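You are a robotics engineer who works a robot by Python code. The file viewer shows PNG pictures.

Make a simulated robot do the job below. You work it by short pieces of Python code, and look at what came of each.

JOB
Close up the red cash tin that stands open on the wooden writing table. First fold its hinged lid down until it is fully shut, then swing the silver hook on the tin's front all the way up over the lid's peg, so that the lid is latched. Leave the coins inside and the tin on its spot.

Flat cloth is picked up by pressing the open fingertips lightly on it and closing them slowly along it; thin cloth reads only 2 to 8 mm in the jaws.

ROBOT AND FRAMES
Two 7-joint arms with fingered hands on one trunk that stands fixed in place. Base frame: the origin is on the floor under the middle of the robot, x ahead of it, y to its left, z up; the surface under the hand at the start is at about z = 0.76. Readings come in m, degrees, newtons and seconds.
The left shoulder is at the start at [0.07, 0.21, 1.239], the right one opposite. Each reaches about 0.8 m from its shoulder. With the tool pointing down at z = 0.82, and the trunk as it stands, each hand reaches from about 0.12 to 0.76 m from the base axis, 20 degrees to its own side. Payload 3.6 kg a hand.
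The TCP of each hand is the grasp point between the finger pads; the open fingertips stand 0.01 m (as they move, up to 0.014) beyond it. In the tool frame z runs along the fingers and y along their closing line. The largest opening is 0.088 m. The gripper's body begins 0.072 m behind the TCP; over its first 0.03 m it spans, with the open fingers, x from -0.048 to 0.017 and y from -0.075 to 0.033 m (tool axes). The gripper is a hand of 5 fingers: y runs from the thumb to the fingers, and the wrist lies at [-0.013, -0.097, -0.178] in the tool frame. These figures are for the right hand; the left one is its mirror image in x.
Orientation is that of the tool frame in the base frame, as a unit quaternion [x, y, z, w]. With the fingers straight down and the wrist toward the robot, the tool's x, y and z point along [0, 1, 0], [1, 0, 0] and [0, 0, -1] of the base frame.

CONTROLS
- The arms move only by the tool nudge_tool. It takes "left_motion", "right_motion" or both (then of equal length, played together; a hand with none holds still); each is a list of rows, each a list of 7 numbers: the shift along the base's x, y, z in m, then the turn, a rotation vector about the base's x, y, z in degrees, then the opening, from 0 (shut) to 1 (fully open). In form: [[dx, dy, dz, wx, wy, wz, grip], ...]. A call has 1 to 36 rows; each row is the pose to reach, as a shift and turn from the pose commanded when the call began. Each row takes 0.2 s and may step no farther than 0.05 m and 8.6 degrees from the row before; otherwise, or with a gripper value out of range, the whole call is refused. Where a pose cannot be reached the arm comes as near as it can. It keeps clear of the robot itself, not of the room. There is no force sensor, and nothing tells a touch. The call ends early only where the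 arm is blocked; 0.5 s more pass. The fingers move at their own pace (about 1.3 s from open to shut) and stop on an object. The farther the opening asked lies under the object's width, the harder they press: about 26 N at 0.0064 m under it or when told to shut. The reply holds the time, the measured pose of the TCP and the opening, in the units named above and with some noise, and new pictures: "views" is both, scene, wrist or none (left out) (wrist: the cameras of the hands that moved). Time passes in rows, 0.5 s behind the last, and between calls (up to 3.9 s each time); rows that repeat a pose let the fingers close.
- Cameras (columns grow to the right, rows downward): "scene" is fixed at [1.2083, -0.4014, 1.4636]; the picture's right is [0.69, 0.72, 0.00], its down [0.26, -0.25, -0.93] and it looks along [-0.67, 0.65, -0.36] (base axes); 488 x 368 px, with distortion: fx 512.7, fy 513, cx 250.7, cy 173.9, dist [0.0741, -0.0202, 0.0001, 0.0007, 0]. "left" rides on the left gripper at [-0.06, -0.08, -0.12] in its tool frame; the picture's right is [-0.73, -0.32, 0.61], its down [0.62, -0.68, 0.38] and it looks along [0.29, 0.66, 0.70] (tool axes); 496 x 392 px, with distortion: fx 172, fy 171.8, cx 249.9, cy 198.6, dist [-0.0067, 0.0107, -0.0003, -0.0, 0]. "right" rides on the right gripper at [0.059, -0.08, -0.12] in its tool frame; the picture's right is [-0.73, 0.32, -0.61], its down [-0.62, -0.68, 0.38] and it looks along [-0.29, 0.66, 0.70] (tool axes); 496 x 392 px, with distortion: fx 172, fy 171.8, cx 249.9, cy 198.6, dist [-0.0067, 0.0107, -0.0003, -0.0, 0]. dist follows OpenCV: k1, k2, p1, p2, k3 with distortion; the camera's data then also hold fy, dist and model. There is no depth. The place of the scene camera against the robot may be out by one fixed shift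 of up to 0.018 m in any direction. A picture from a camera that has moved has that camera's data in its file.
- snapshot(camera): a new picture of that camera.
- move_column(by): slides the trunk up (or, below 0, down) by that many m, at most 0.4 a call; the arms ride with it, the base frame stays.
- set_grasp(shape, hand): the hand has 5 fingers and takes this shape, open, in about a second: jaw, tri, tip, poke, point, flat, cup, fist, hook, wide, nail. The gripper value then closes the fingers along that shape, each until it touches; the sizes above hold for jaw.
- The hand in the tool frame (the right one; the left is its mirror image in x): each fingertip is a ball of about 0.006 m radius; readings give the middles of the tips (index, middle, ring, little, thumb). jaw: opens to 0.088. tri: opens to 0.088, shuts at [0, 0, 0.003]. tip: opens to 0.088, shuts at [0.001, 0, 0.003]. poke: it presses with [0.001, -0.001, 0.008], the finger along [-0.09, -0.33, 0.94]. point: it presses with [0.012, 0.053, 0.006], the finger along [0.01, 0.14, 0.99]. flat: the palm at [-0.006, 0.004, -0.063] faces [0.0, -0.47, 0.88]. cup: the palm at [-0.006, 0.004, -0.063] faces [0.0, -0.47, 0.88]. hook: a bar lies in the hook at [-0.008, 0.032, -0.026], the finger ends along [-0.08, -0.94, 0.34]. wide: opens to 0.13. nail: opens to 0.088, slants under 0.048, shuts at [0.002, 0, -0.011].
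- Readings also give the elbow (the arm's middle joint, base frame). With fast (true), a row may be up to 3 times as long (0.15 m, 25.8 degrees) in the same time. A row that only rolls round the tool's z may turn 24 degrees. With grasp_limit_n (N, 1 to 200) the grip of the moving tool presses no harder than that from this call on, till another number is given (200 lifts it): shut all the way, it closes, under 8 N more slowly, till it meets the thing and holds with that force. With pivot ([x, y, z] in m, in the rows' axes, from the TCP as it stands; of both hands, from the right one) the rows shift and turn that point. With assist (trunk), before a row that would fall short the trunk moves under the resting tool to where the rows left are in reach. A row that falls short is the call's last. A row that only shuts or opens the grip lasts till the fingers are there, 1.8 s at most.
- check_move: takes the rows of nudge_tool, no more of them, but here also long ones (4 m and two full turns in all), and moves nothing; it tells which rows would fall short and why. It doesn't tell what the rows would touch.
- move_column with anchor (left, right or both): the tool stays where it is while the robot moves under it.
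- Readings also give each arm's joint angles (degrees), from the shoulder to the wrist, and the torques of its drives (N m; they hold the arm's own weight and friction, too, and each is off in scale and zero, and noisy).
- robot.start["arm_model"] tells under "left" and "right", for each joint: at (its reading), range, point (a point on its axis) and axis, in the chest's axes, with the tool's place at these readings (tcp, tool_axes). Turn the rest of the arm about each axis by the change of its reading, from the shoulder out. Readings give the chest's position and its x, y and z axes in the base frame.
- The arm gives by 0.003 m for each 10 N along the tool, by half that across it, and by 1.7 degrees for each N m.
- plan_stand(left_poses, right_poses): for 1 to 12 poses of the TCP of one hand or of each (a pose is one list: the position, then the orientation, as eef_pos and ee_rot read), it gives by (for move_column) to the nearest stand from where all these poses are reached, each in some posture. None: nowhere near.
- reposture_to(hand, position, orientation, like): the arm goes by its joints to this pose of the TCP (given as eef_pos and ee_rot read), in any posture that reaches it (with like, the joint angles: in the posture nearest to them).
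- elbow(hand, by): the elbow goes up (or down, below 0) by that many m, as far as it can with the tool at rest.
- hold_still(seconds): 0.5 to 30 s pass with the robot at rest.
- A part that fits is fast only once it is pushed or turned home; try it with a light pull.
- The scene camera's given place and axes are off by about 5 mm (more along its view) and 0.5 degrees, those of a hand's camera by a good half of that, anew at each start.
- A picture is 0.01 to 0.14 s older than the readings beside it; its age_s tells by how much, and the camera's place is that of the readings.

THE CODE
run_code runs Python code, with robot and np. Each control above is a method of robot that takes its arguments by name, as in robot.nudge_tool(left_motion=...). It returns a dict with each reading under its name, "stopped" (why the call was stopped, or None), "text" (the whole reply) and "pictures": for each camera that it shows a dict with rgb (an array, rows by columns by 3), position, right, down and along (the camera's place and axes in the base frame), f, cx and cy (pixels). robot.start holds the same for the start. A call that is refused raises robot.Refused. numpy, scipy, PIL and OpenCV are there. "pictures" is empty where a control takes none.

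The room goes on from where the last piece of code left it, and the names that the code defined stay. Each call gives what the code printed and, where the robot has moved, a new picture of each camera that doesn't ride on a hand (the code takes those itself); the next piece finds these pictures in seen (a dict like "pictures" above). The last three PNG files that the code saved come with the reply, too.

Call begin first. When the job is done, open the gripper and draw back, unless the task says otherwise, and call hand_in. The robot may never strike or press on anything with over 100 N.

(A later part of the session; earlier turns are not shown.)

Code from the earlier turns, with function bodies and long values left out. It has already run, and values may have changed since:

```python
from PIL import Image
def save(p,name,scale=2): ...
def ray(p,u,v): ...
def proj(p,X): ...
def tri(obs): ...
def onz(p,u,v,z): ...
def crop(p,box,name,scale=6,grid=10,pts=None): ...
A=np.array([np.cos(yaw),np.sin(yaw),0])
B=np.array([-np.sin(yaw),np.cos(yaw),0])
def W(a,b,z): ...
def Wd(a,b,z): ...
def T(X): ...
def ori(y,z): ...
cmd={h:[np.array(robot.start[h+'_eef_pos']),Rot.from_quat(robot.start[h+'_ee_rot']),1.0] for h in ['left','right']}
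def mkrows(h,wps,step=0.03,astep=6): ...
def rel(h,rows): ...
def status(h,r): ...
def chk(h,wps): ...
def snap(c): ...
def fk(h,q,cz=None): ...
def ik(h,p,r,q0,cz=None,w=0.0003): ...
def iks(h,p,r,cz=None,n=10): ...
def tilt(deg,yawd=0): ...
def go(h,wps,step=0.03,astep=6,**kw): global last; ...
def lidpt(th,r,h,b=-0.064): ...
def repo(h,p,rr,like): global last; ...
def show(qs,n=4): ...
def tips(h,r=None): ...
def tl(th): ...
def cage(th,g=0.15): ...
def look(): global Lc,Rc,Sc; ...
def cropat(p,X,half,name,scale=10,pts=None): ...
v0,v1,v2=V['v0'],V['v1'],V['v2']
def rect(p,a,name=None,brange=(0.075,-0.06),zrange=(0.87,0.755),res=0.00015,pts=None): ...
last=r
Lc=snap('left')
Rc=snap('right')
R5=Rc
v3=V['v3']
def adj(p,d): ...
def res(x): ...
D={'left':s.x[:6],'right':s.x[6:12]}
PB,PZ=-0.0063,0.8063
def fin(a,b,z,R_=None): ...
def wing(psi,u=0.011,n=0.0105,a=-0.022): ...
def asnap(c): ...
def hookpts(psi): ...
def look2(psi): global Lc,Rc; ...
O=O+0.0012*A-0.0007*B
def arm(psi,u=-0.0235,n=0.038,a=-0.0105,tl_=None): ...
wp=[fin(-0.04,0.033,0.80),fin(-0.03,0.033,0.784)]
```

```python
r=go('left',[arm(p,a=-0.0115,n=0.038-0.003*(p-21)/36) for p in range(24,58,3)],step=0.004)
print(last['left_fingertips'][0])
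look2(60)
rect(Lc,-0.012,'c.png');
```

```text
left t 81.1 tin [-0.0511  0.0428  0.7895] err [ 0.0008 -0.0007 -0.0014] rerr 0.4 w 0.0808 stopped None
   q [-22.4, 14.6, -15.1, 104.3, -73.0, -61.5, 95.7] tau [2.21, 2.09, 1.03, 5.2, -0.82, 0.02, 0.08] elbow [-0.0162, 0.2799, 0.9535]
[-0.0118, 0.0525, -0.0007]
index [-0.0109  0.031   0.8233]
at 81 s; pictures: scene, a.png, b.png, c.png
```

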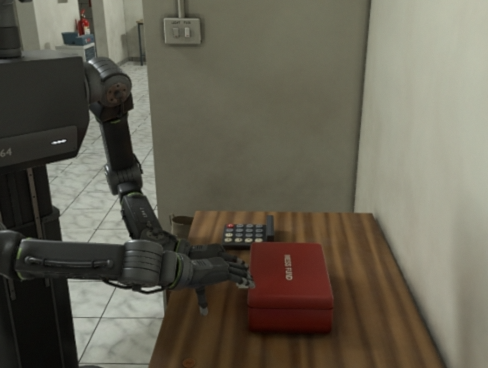

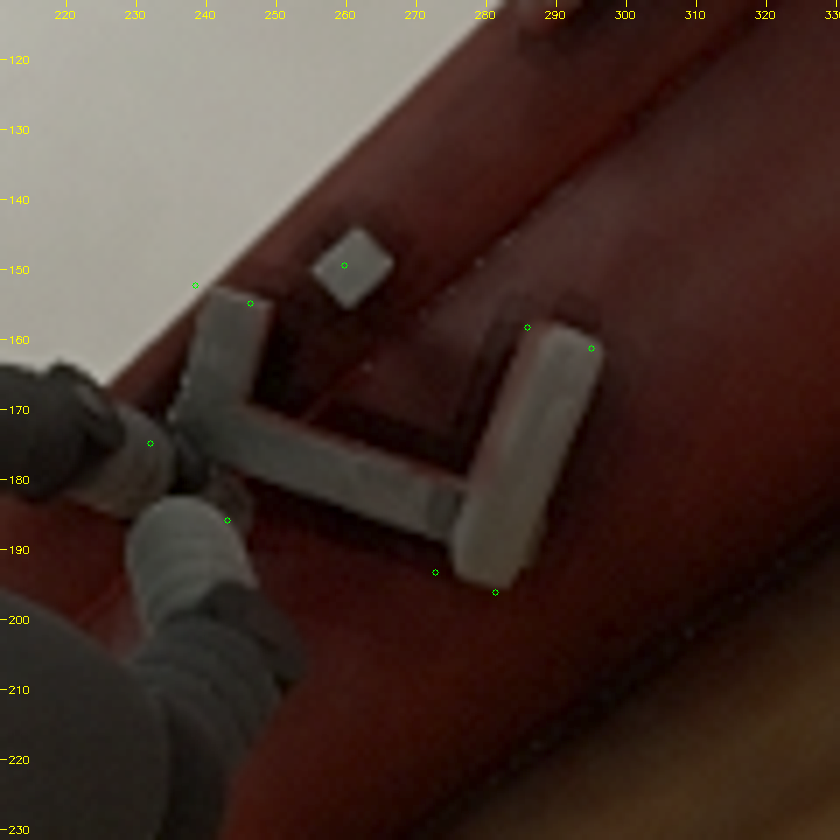

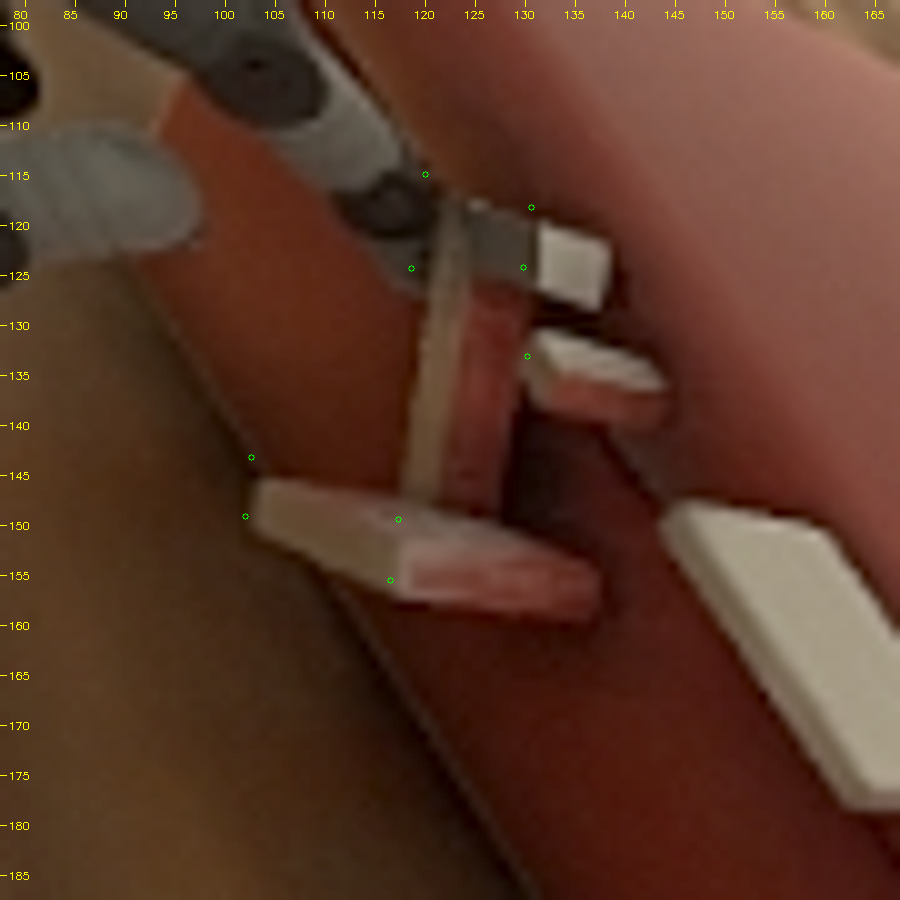

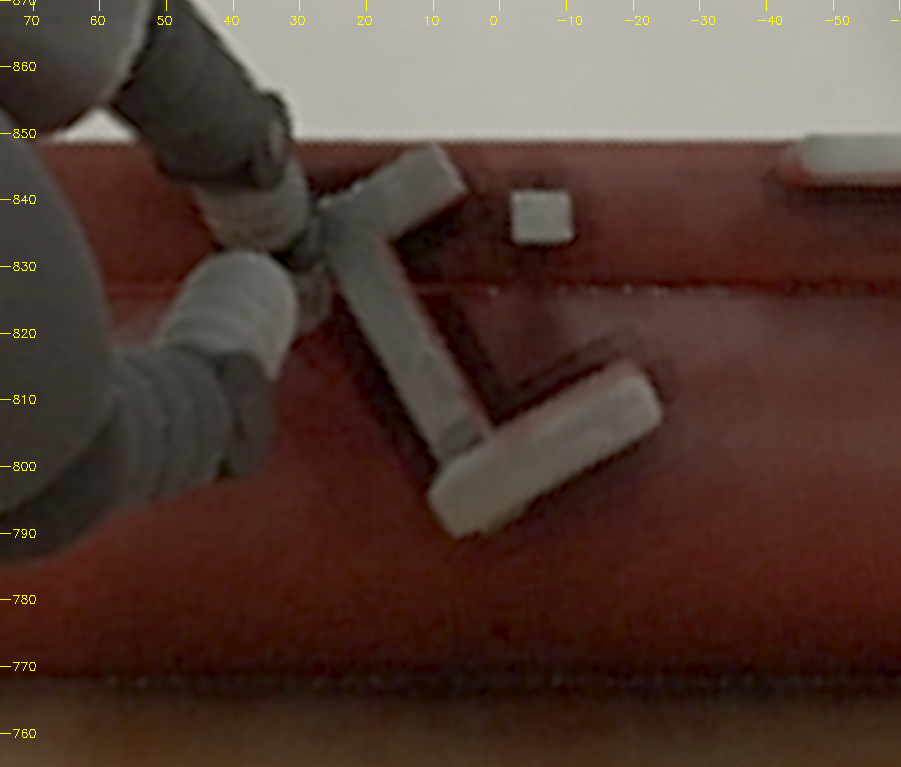

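```python
r=go('left',[arm(p,a=-0.011,n=0.035) for p in range(60,88,3)],step=0.004)
print(last['left_fingertips'][0])
look2(88)
rect(Lc,-0.012,'c.png');
```

```text
left t 83.6 tin [-0.0499  0.0299  0.8065] err [ 0.0012 -0.0001 -0.0012] rerr 0.3 w 0.0 stopped None
   q [-21.2, 13.5, -15.5, 106.4, -72.9, -62.6, 92.2] tau [2.1, 1.47, 0.57, 5.45, -0.82, 0.04, 0.07] elbow [-0.0115, 0.2736, 0.9472]
[-0.0119, 0.0534, -0.0002]
index [-0.0092  0.018   0.841 ]
at 84 s; pictures: scene, a.png, b.png, c.png
```

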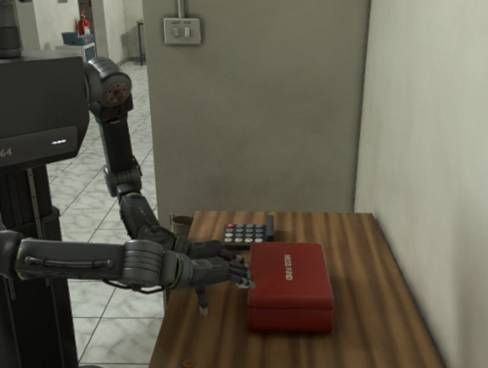

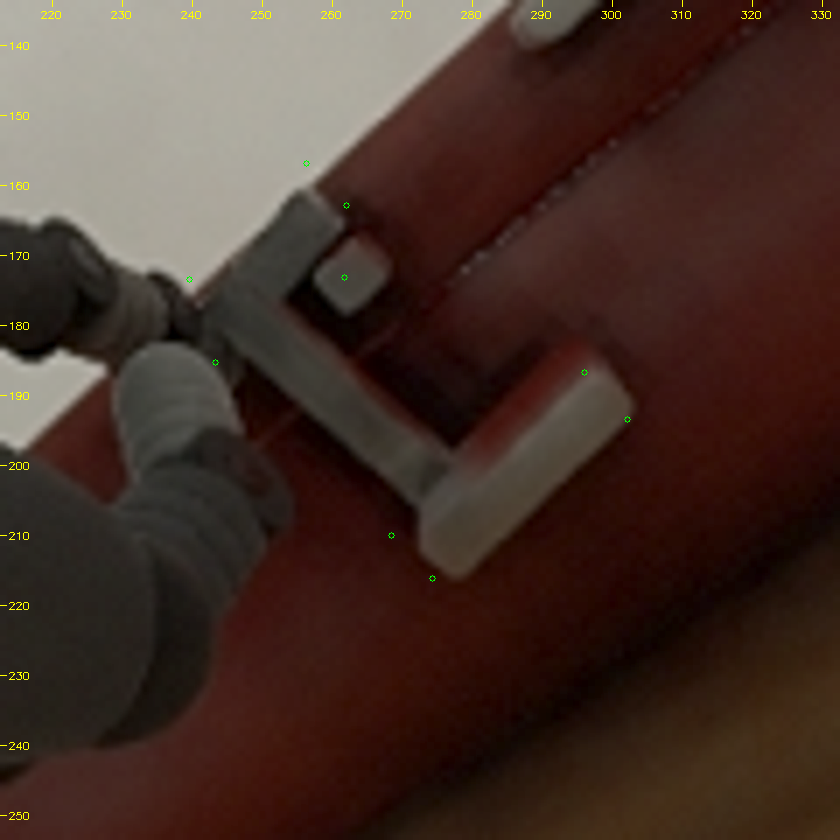

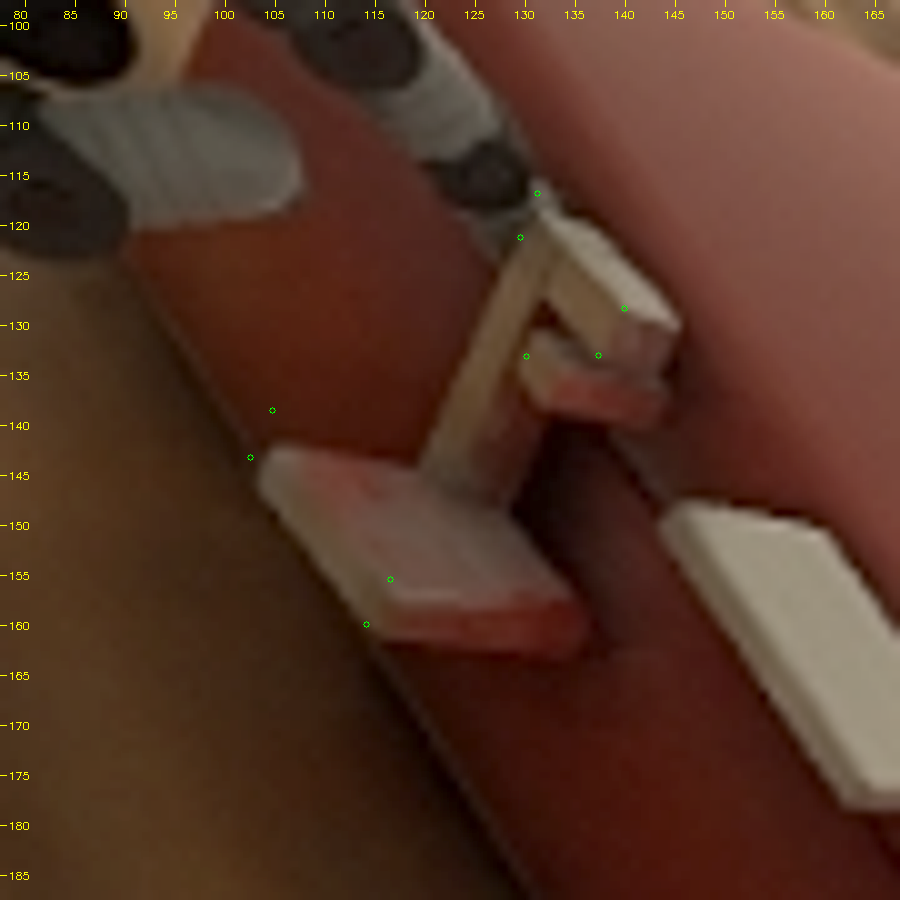

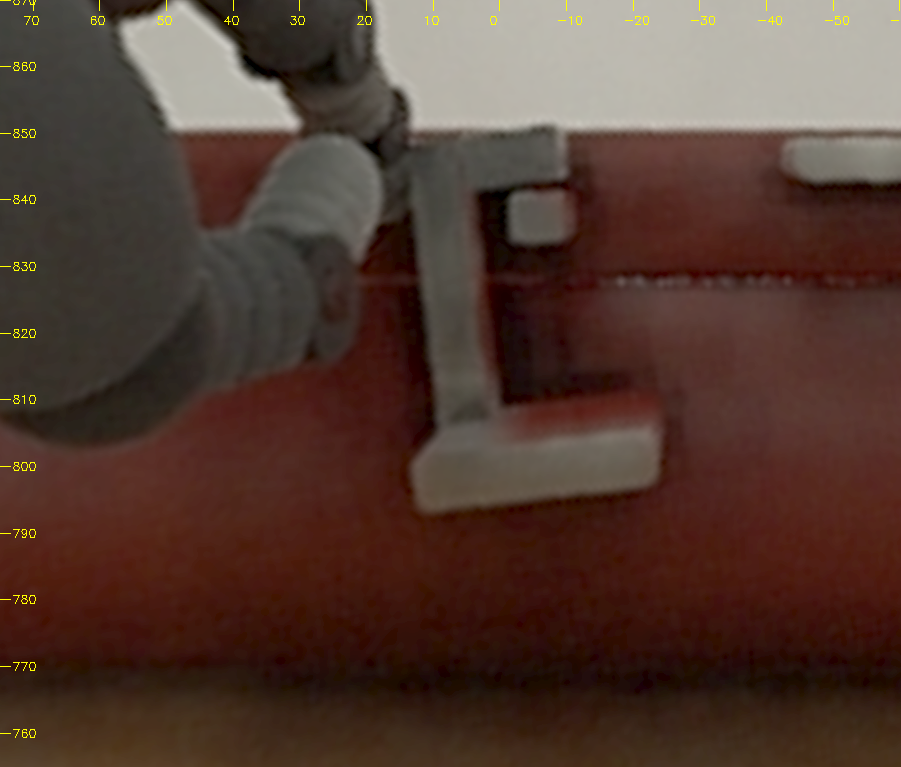

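```python
R40=tilt(40)
def hookang(p):
    im=rect(p,-0.012)
    return im
r=go('left',[fin(-0.011,0.0145,0.8425,R40)],step=0.0012)
i1=rect(asnap('left'),-0.012);print('index',T(tips('left')[0]))
r=go('left',[fin(-0.011,0.0125,0.8425,R40)],step=0.001)
look2(90)
i2=rect(Lc,-0.012)
Image.fromarray(np.hstack([i1[50:650,200:750],i2[50:650,200:750]])).save('c.png')
```

```text
left t 84.9 tin [-0.0496  0.0252  0.809 ] err [ 0.0015 -0.0003 -0.0012] rerr 0.3 w 0.0809 stopped None
   q [-20.7, 13.1, -15.6, 106.6, -72.8, -62.8, 91.4] tau [1.52, 1.31, 0.54, 5.57, -0.66, 0.1, 0.03] elbow [-0.008, 0.2709, 0.948]
index [-0.0089  0.0134  0.8435]
left t 85.6 tin [-0.0504  0.0236  0.8089] err [ 0.0007  0.0001 -0.0013] rerr 0.3 w 0.0809 stopped None
   q [-20.5, 12.8, -15.8, 106.5, -73.0, -62.9, 91.3] tau [2.56, 0.95, -0.06, 5.01, -0.7, 0.16, 0.04] elbow [-0.0098, 0.2709, 0.9465]
index [-0.0118  0.0127  0.8416]
at 86 s; pictures: scene, a.png, b.png, c.png
```

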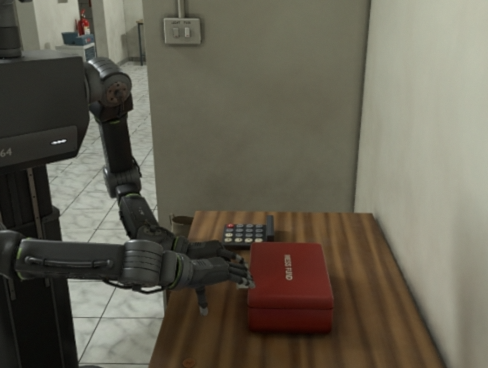

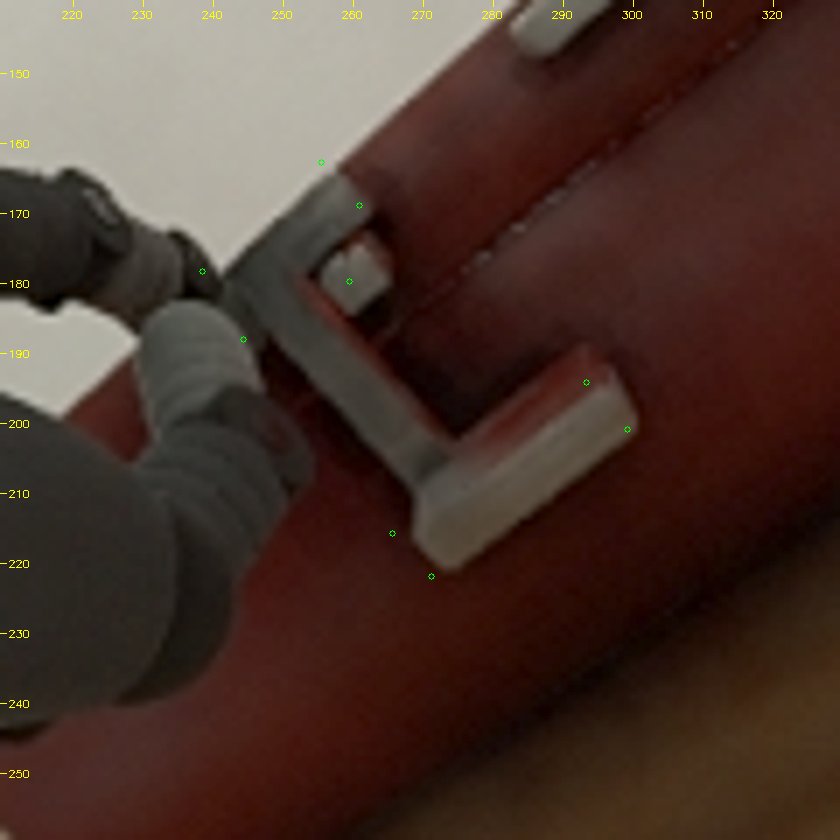

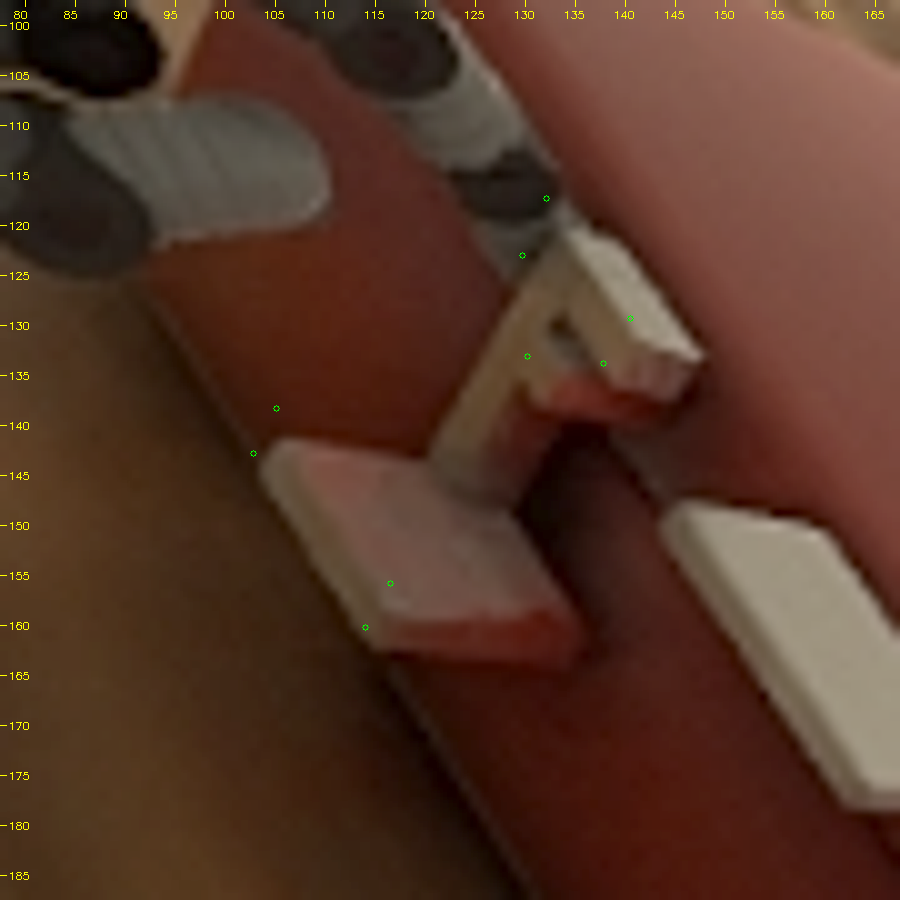

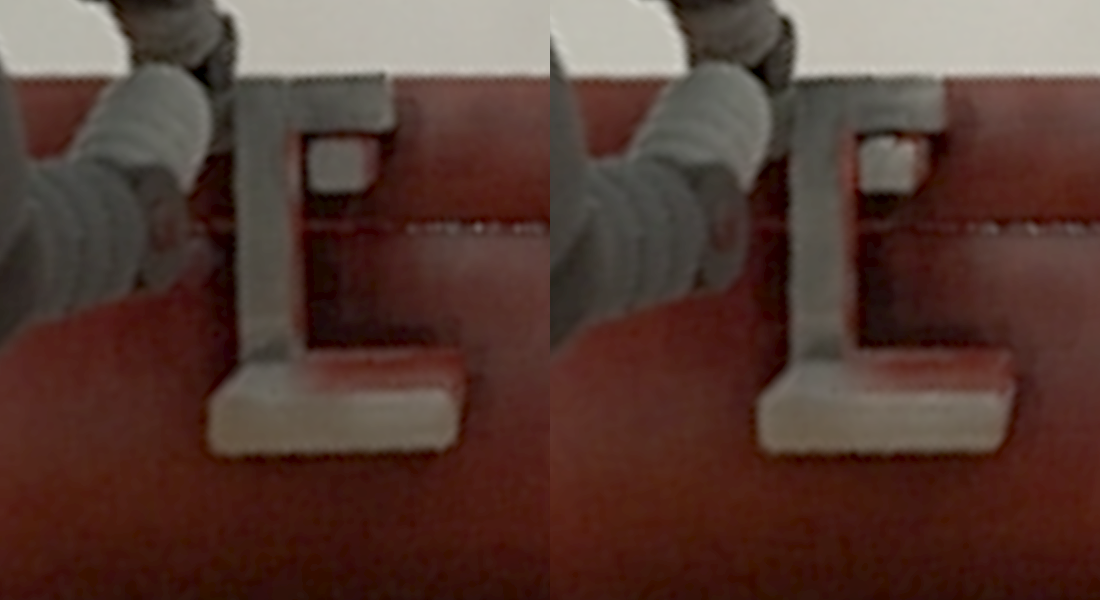

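```python
r=go('left',[fin(-0.011,0.0103,0.8425,R40)],step=0.0008)
Rprev=Rc
look2(90)
i3=rect(Lc,-0.012)
Image.fromarray(np.hstack([i2[50:650,200:750],i3[50:650,200:750]])).save('c.png')
```

```text
left t 86.7 tin [-0.0513  0.0221  0.8105] err [-0.0002  0.0008  0.0003] rerr 0.3 w 0.0809 stopped None
   q [-20.2, 12.6, -15.9, 106.3, -73.1, -63.0, 91.2] tau [3.23, 1.02, 0.0, 5.61, -0.85, 0.49, 0.06] elbow [-0.0103, 0.2692, 0.9478]
index [-0.0118  0.0119  0.8442]
at 87 s; pictures: scene, a.png, b.png, c.png
```

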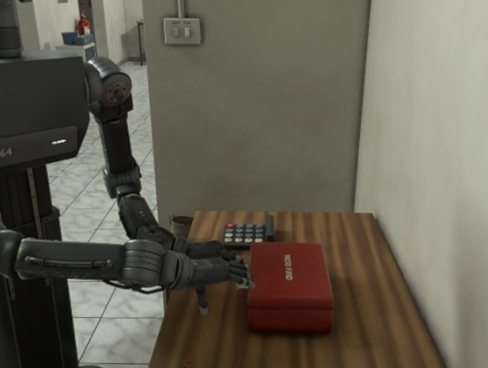

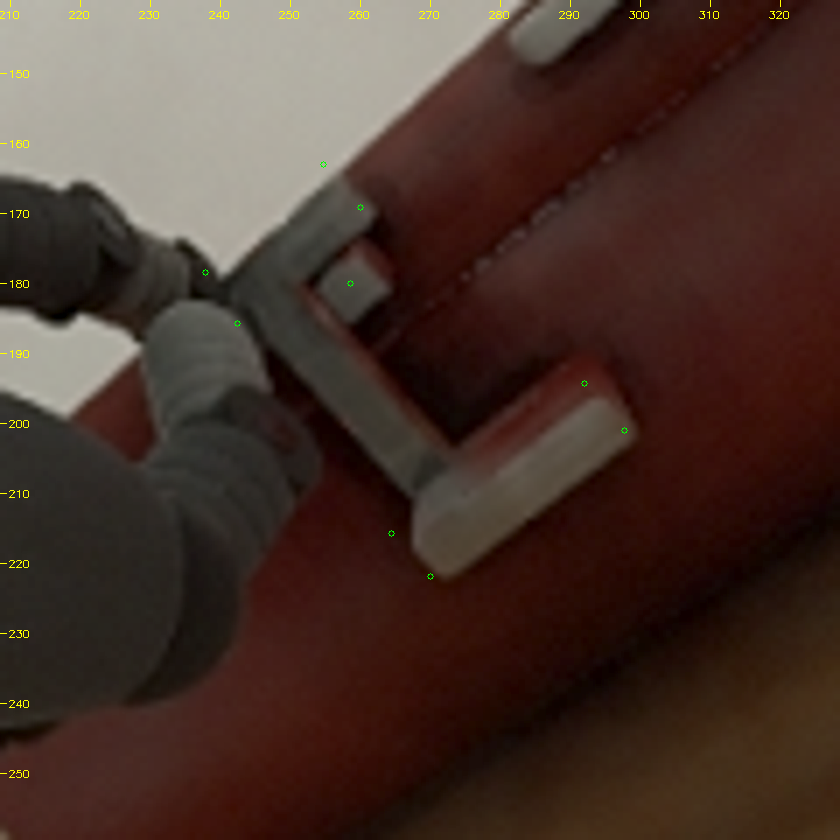

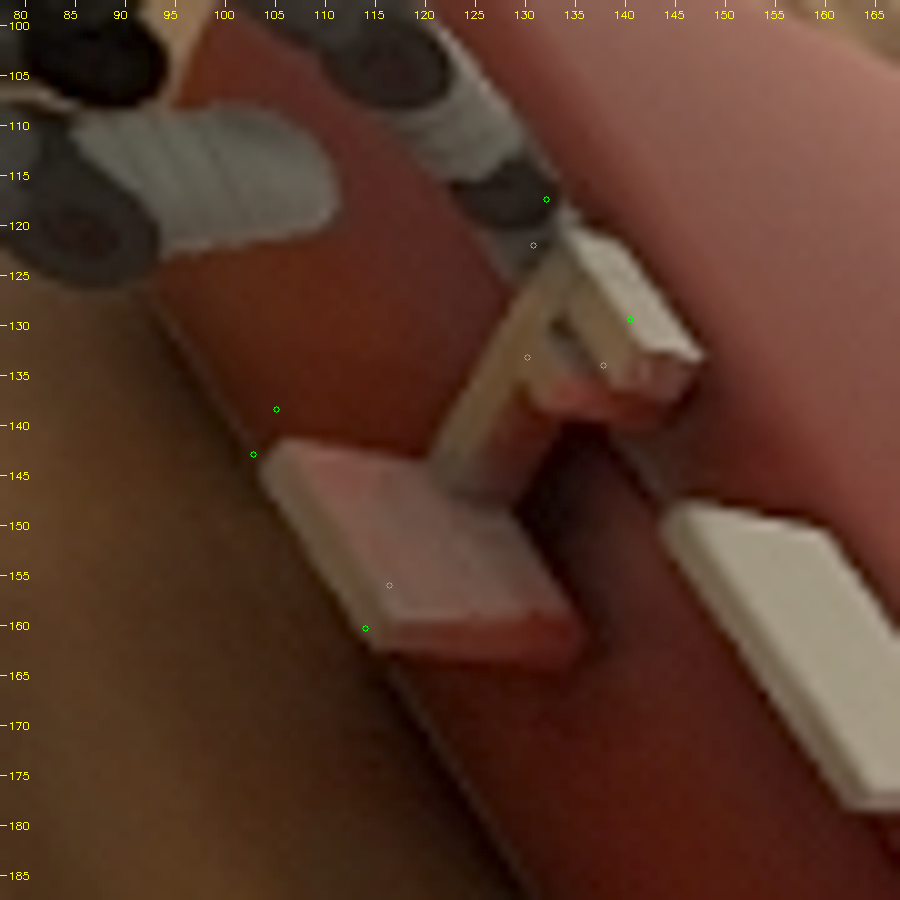

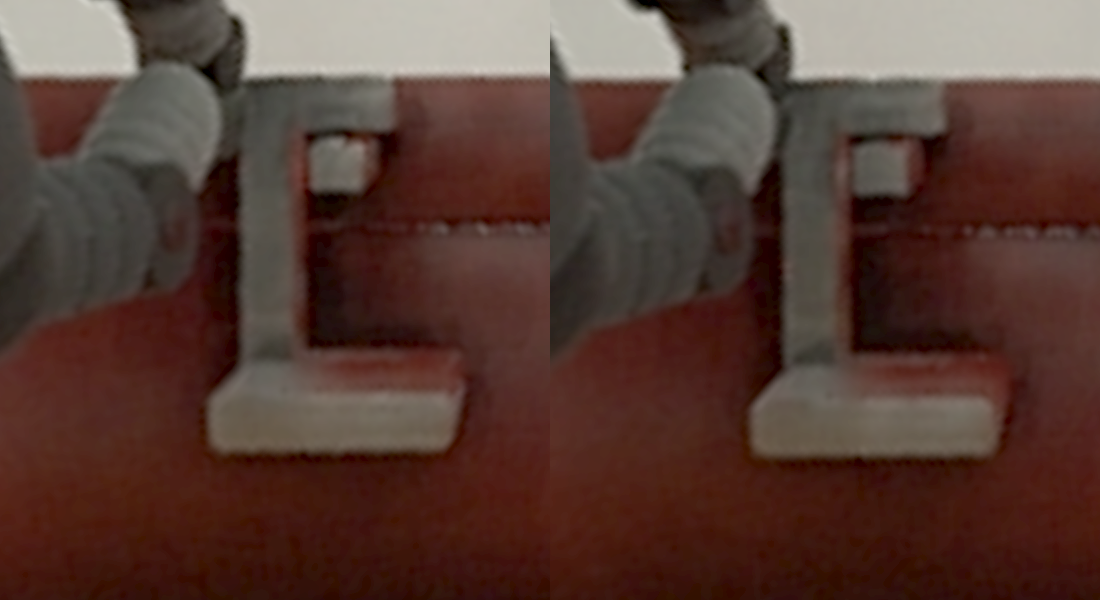

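```python
r=go('left',[fin(-0.013,0.024,0.8425,R40),fin(-0.05,0.05,0.85,R40)],step=0.005)
r=robot.hold_still(seconds=2);last=r
Lc=asnap('left');rect(Lc,-0.012,'a.png',brange=(0.13,-0.14),zrange=(0.88,0.745),res=0.00025)
r=go('left',[fin(-0.06,0.09,0.93,tilt(35))],step=0.02)
r=robot.set_grasp(shape='jaw',hand='left');last=r
cmd['left'][2]=1
wr=[(W(-0.10,-0.27,0.97),tilt(25,20),1),(W(-0.20,-0.32,1.06),tilt(25,0),1)]
chk('right',wr)
Rc=asnap('right');crop(Rc,(70,60,270,250),'b.png',5,10)
```

```text
left t 89.9 tin [-0.0899  0.0601  0.8172] err [ 0.0002 -0.0009 -0.0005] rerr 0.2 w 0.0809 stopped None
   q [-30.1, 14.7, -16.6, 113.9, -76.1, -64.7, 94.3] tau [-0.67, 1.33, 0.47, 5.14, -0.83, -0.14, 0.08] elbow [-0.0538, 0.2806, 0.968]
left t 93.3 tin [-0.1018  0.1012  0.9007] err [ 0.0009  0.0002 -0.0006] rerr 0.3 w 0.0809 stopped None
   q [-41.2, 16.6, -8.7, 137.8, -61.7, -65.6, 76.8] tau [-2.16, 1.73, 0.92, 5.37, -0.77, 0.15, 0.05] elbow [-0.1036, 0.2916, 0.9985]
every row is in reach
right fingertips at the last pose, as now bent (base frame): [[0.573, -0.007, 1.08], [0.583, -0.016, 1.08], [0.592, -0.026, 1.082], [0.596, -0.042, 1.096], [0.512, -0.074, 1.039]]
at 95 s; pictures: scene, a.png, b.png
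```

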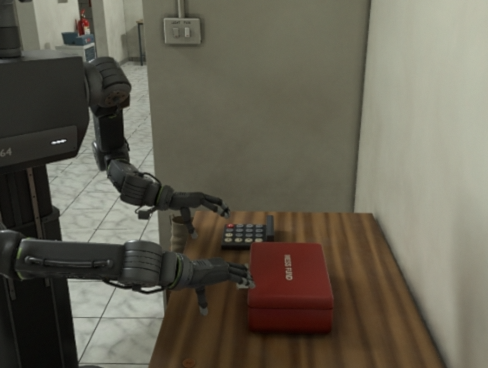

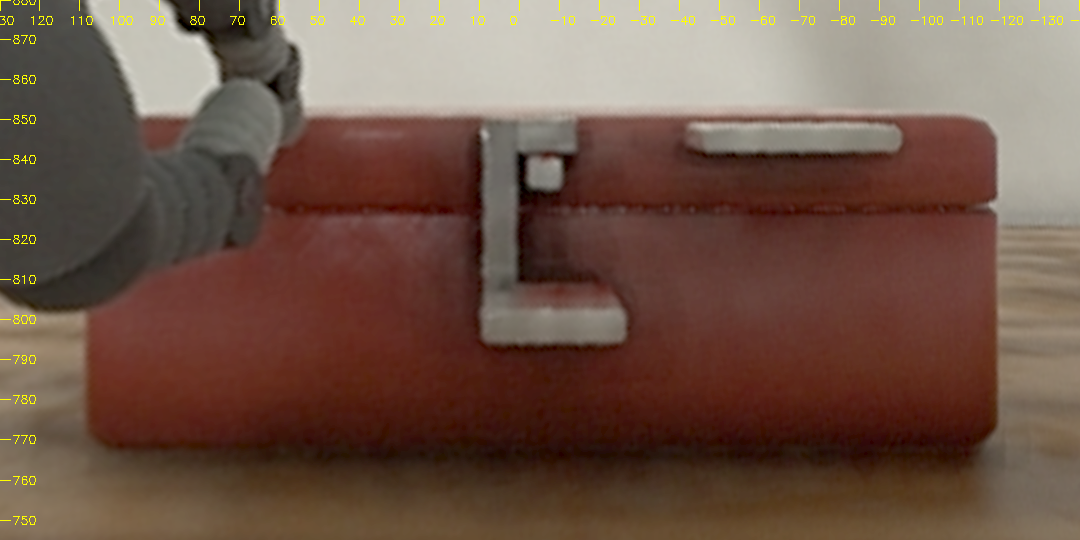

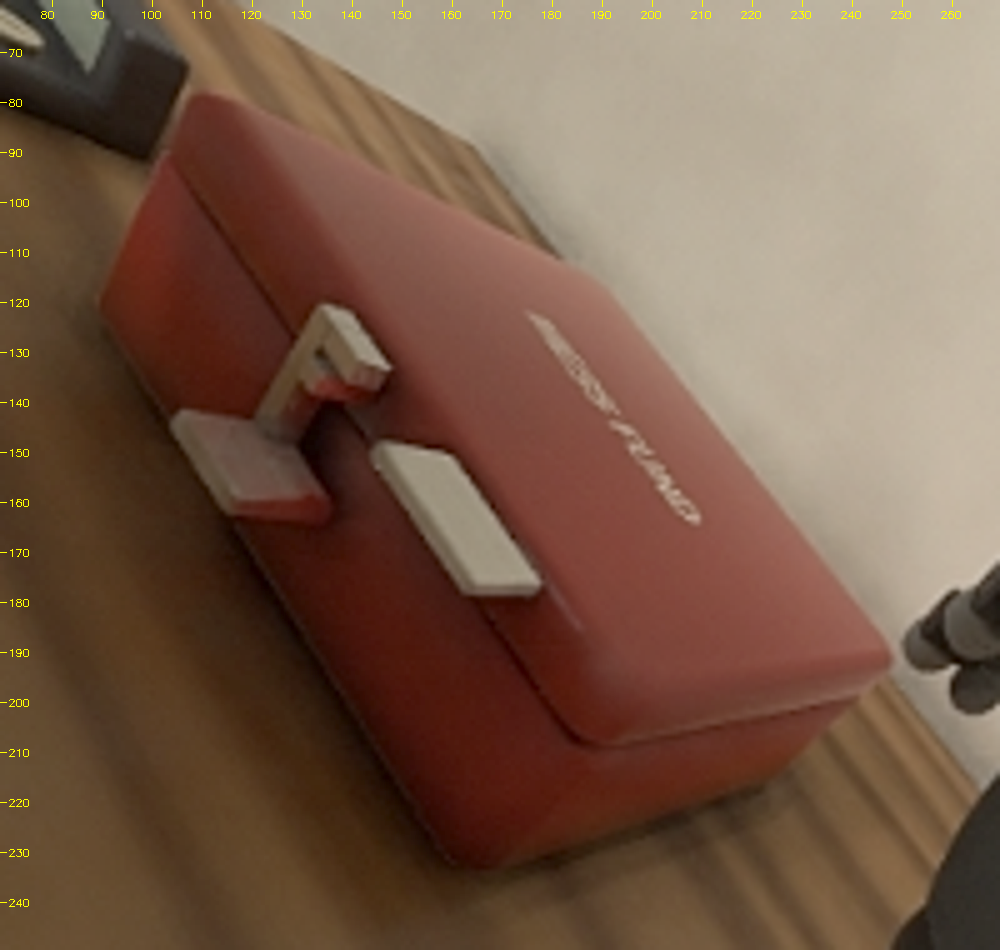

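```python
r=go('right',wr,step=0.025)
r=robot.move_column(by=0.10);last=r
for h in cmd: cmd[h][0]=cmd[h][0]+np.array([0,0,0.10])
status('left',r);status('right',r)
Sc=snap('scene');crop(Sc,(200,200,380,345),'a.png',5,10)
Lc=asnap('left');save(Lc,'b.png')
```

```text
right t 100.5 tin [-0.2005 -0.3203  1.058 ] err [-0.0005 -0.0003 -0.002 ] rerr 0.3 w 0.0879 stopped None
   q [48.8, 39.6, -49.9, 114.3, 49.1, -51.0, 16.8] tau [10.95, 2.49, 6.29, 2.48, -0.35, 0.58, 0.12] elbow [0.2709, -0.3904, 1.0844]
left t 102.5 tin [-0.1022  0.1005  1.0005] err [ 0.0005 -0.0005 -0.0008] rerr 0.3 w 0.0797 stopped None
   q [-41.1, 15.9, -8.5, 137.4, -62.0, -65.0, 76.7] tau [-2.23, 1.92, 0.97, 5.41, -0.68, 0.1, 0.01] elbow [-0.1041, 0.2891, 1.0935]
right t 102.5 tin [-0.2003 -0.3203  1.1592] err [-0.0003 -0.0003 -0.0008] rerr 0.4 w 0.0879 stopped None
   q [49.3, 40.0, -50.8, 114.2, 49.0, -50.3, 17.3] tau [11.8, 1.84, 6.36, 2.47, -0.19, 0.57, 0.07] elbow [0.2698, -0.3897, 1.1881]
at 104 s; pictures: scene, a.png, b.png
```

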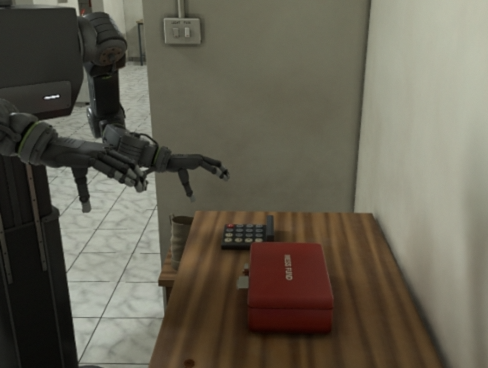

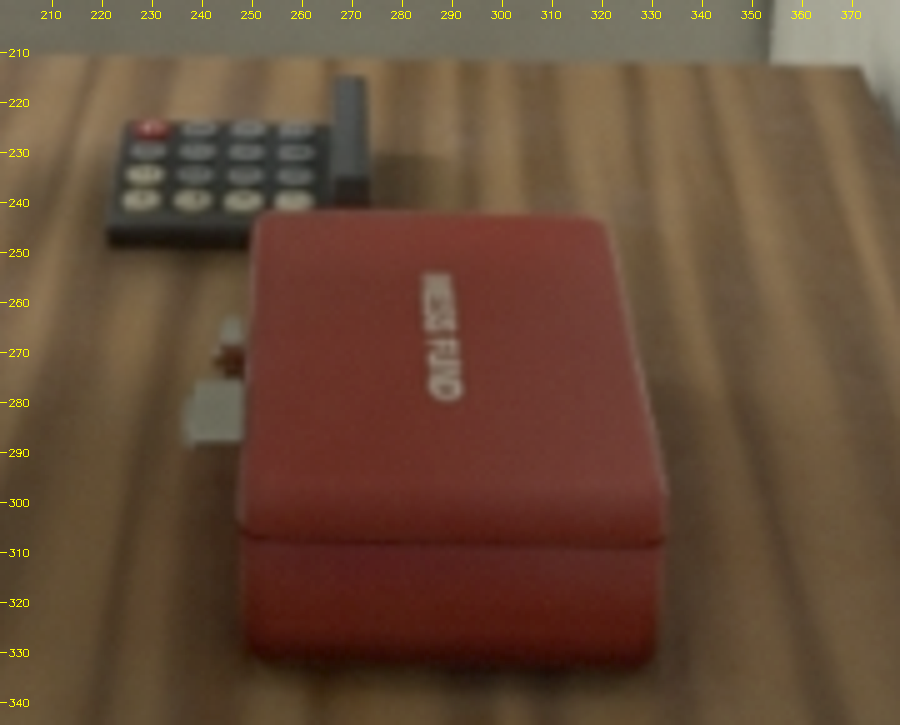

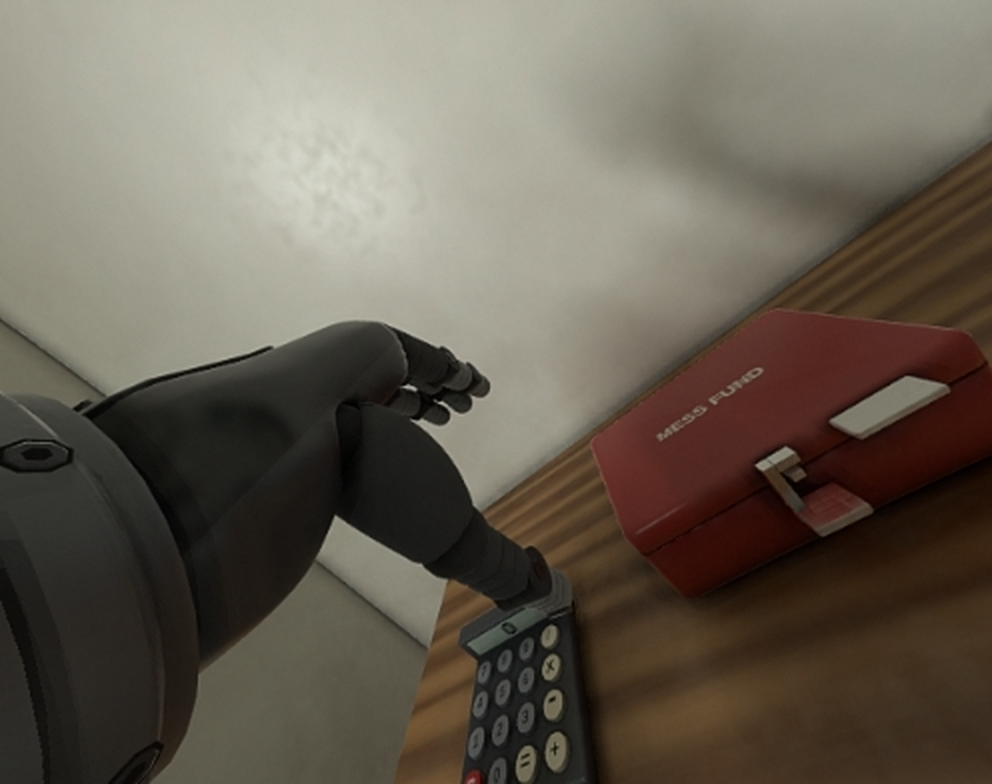

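Request:
hand_in()

```text
Handed in.
```

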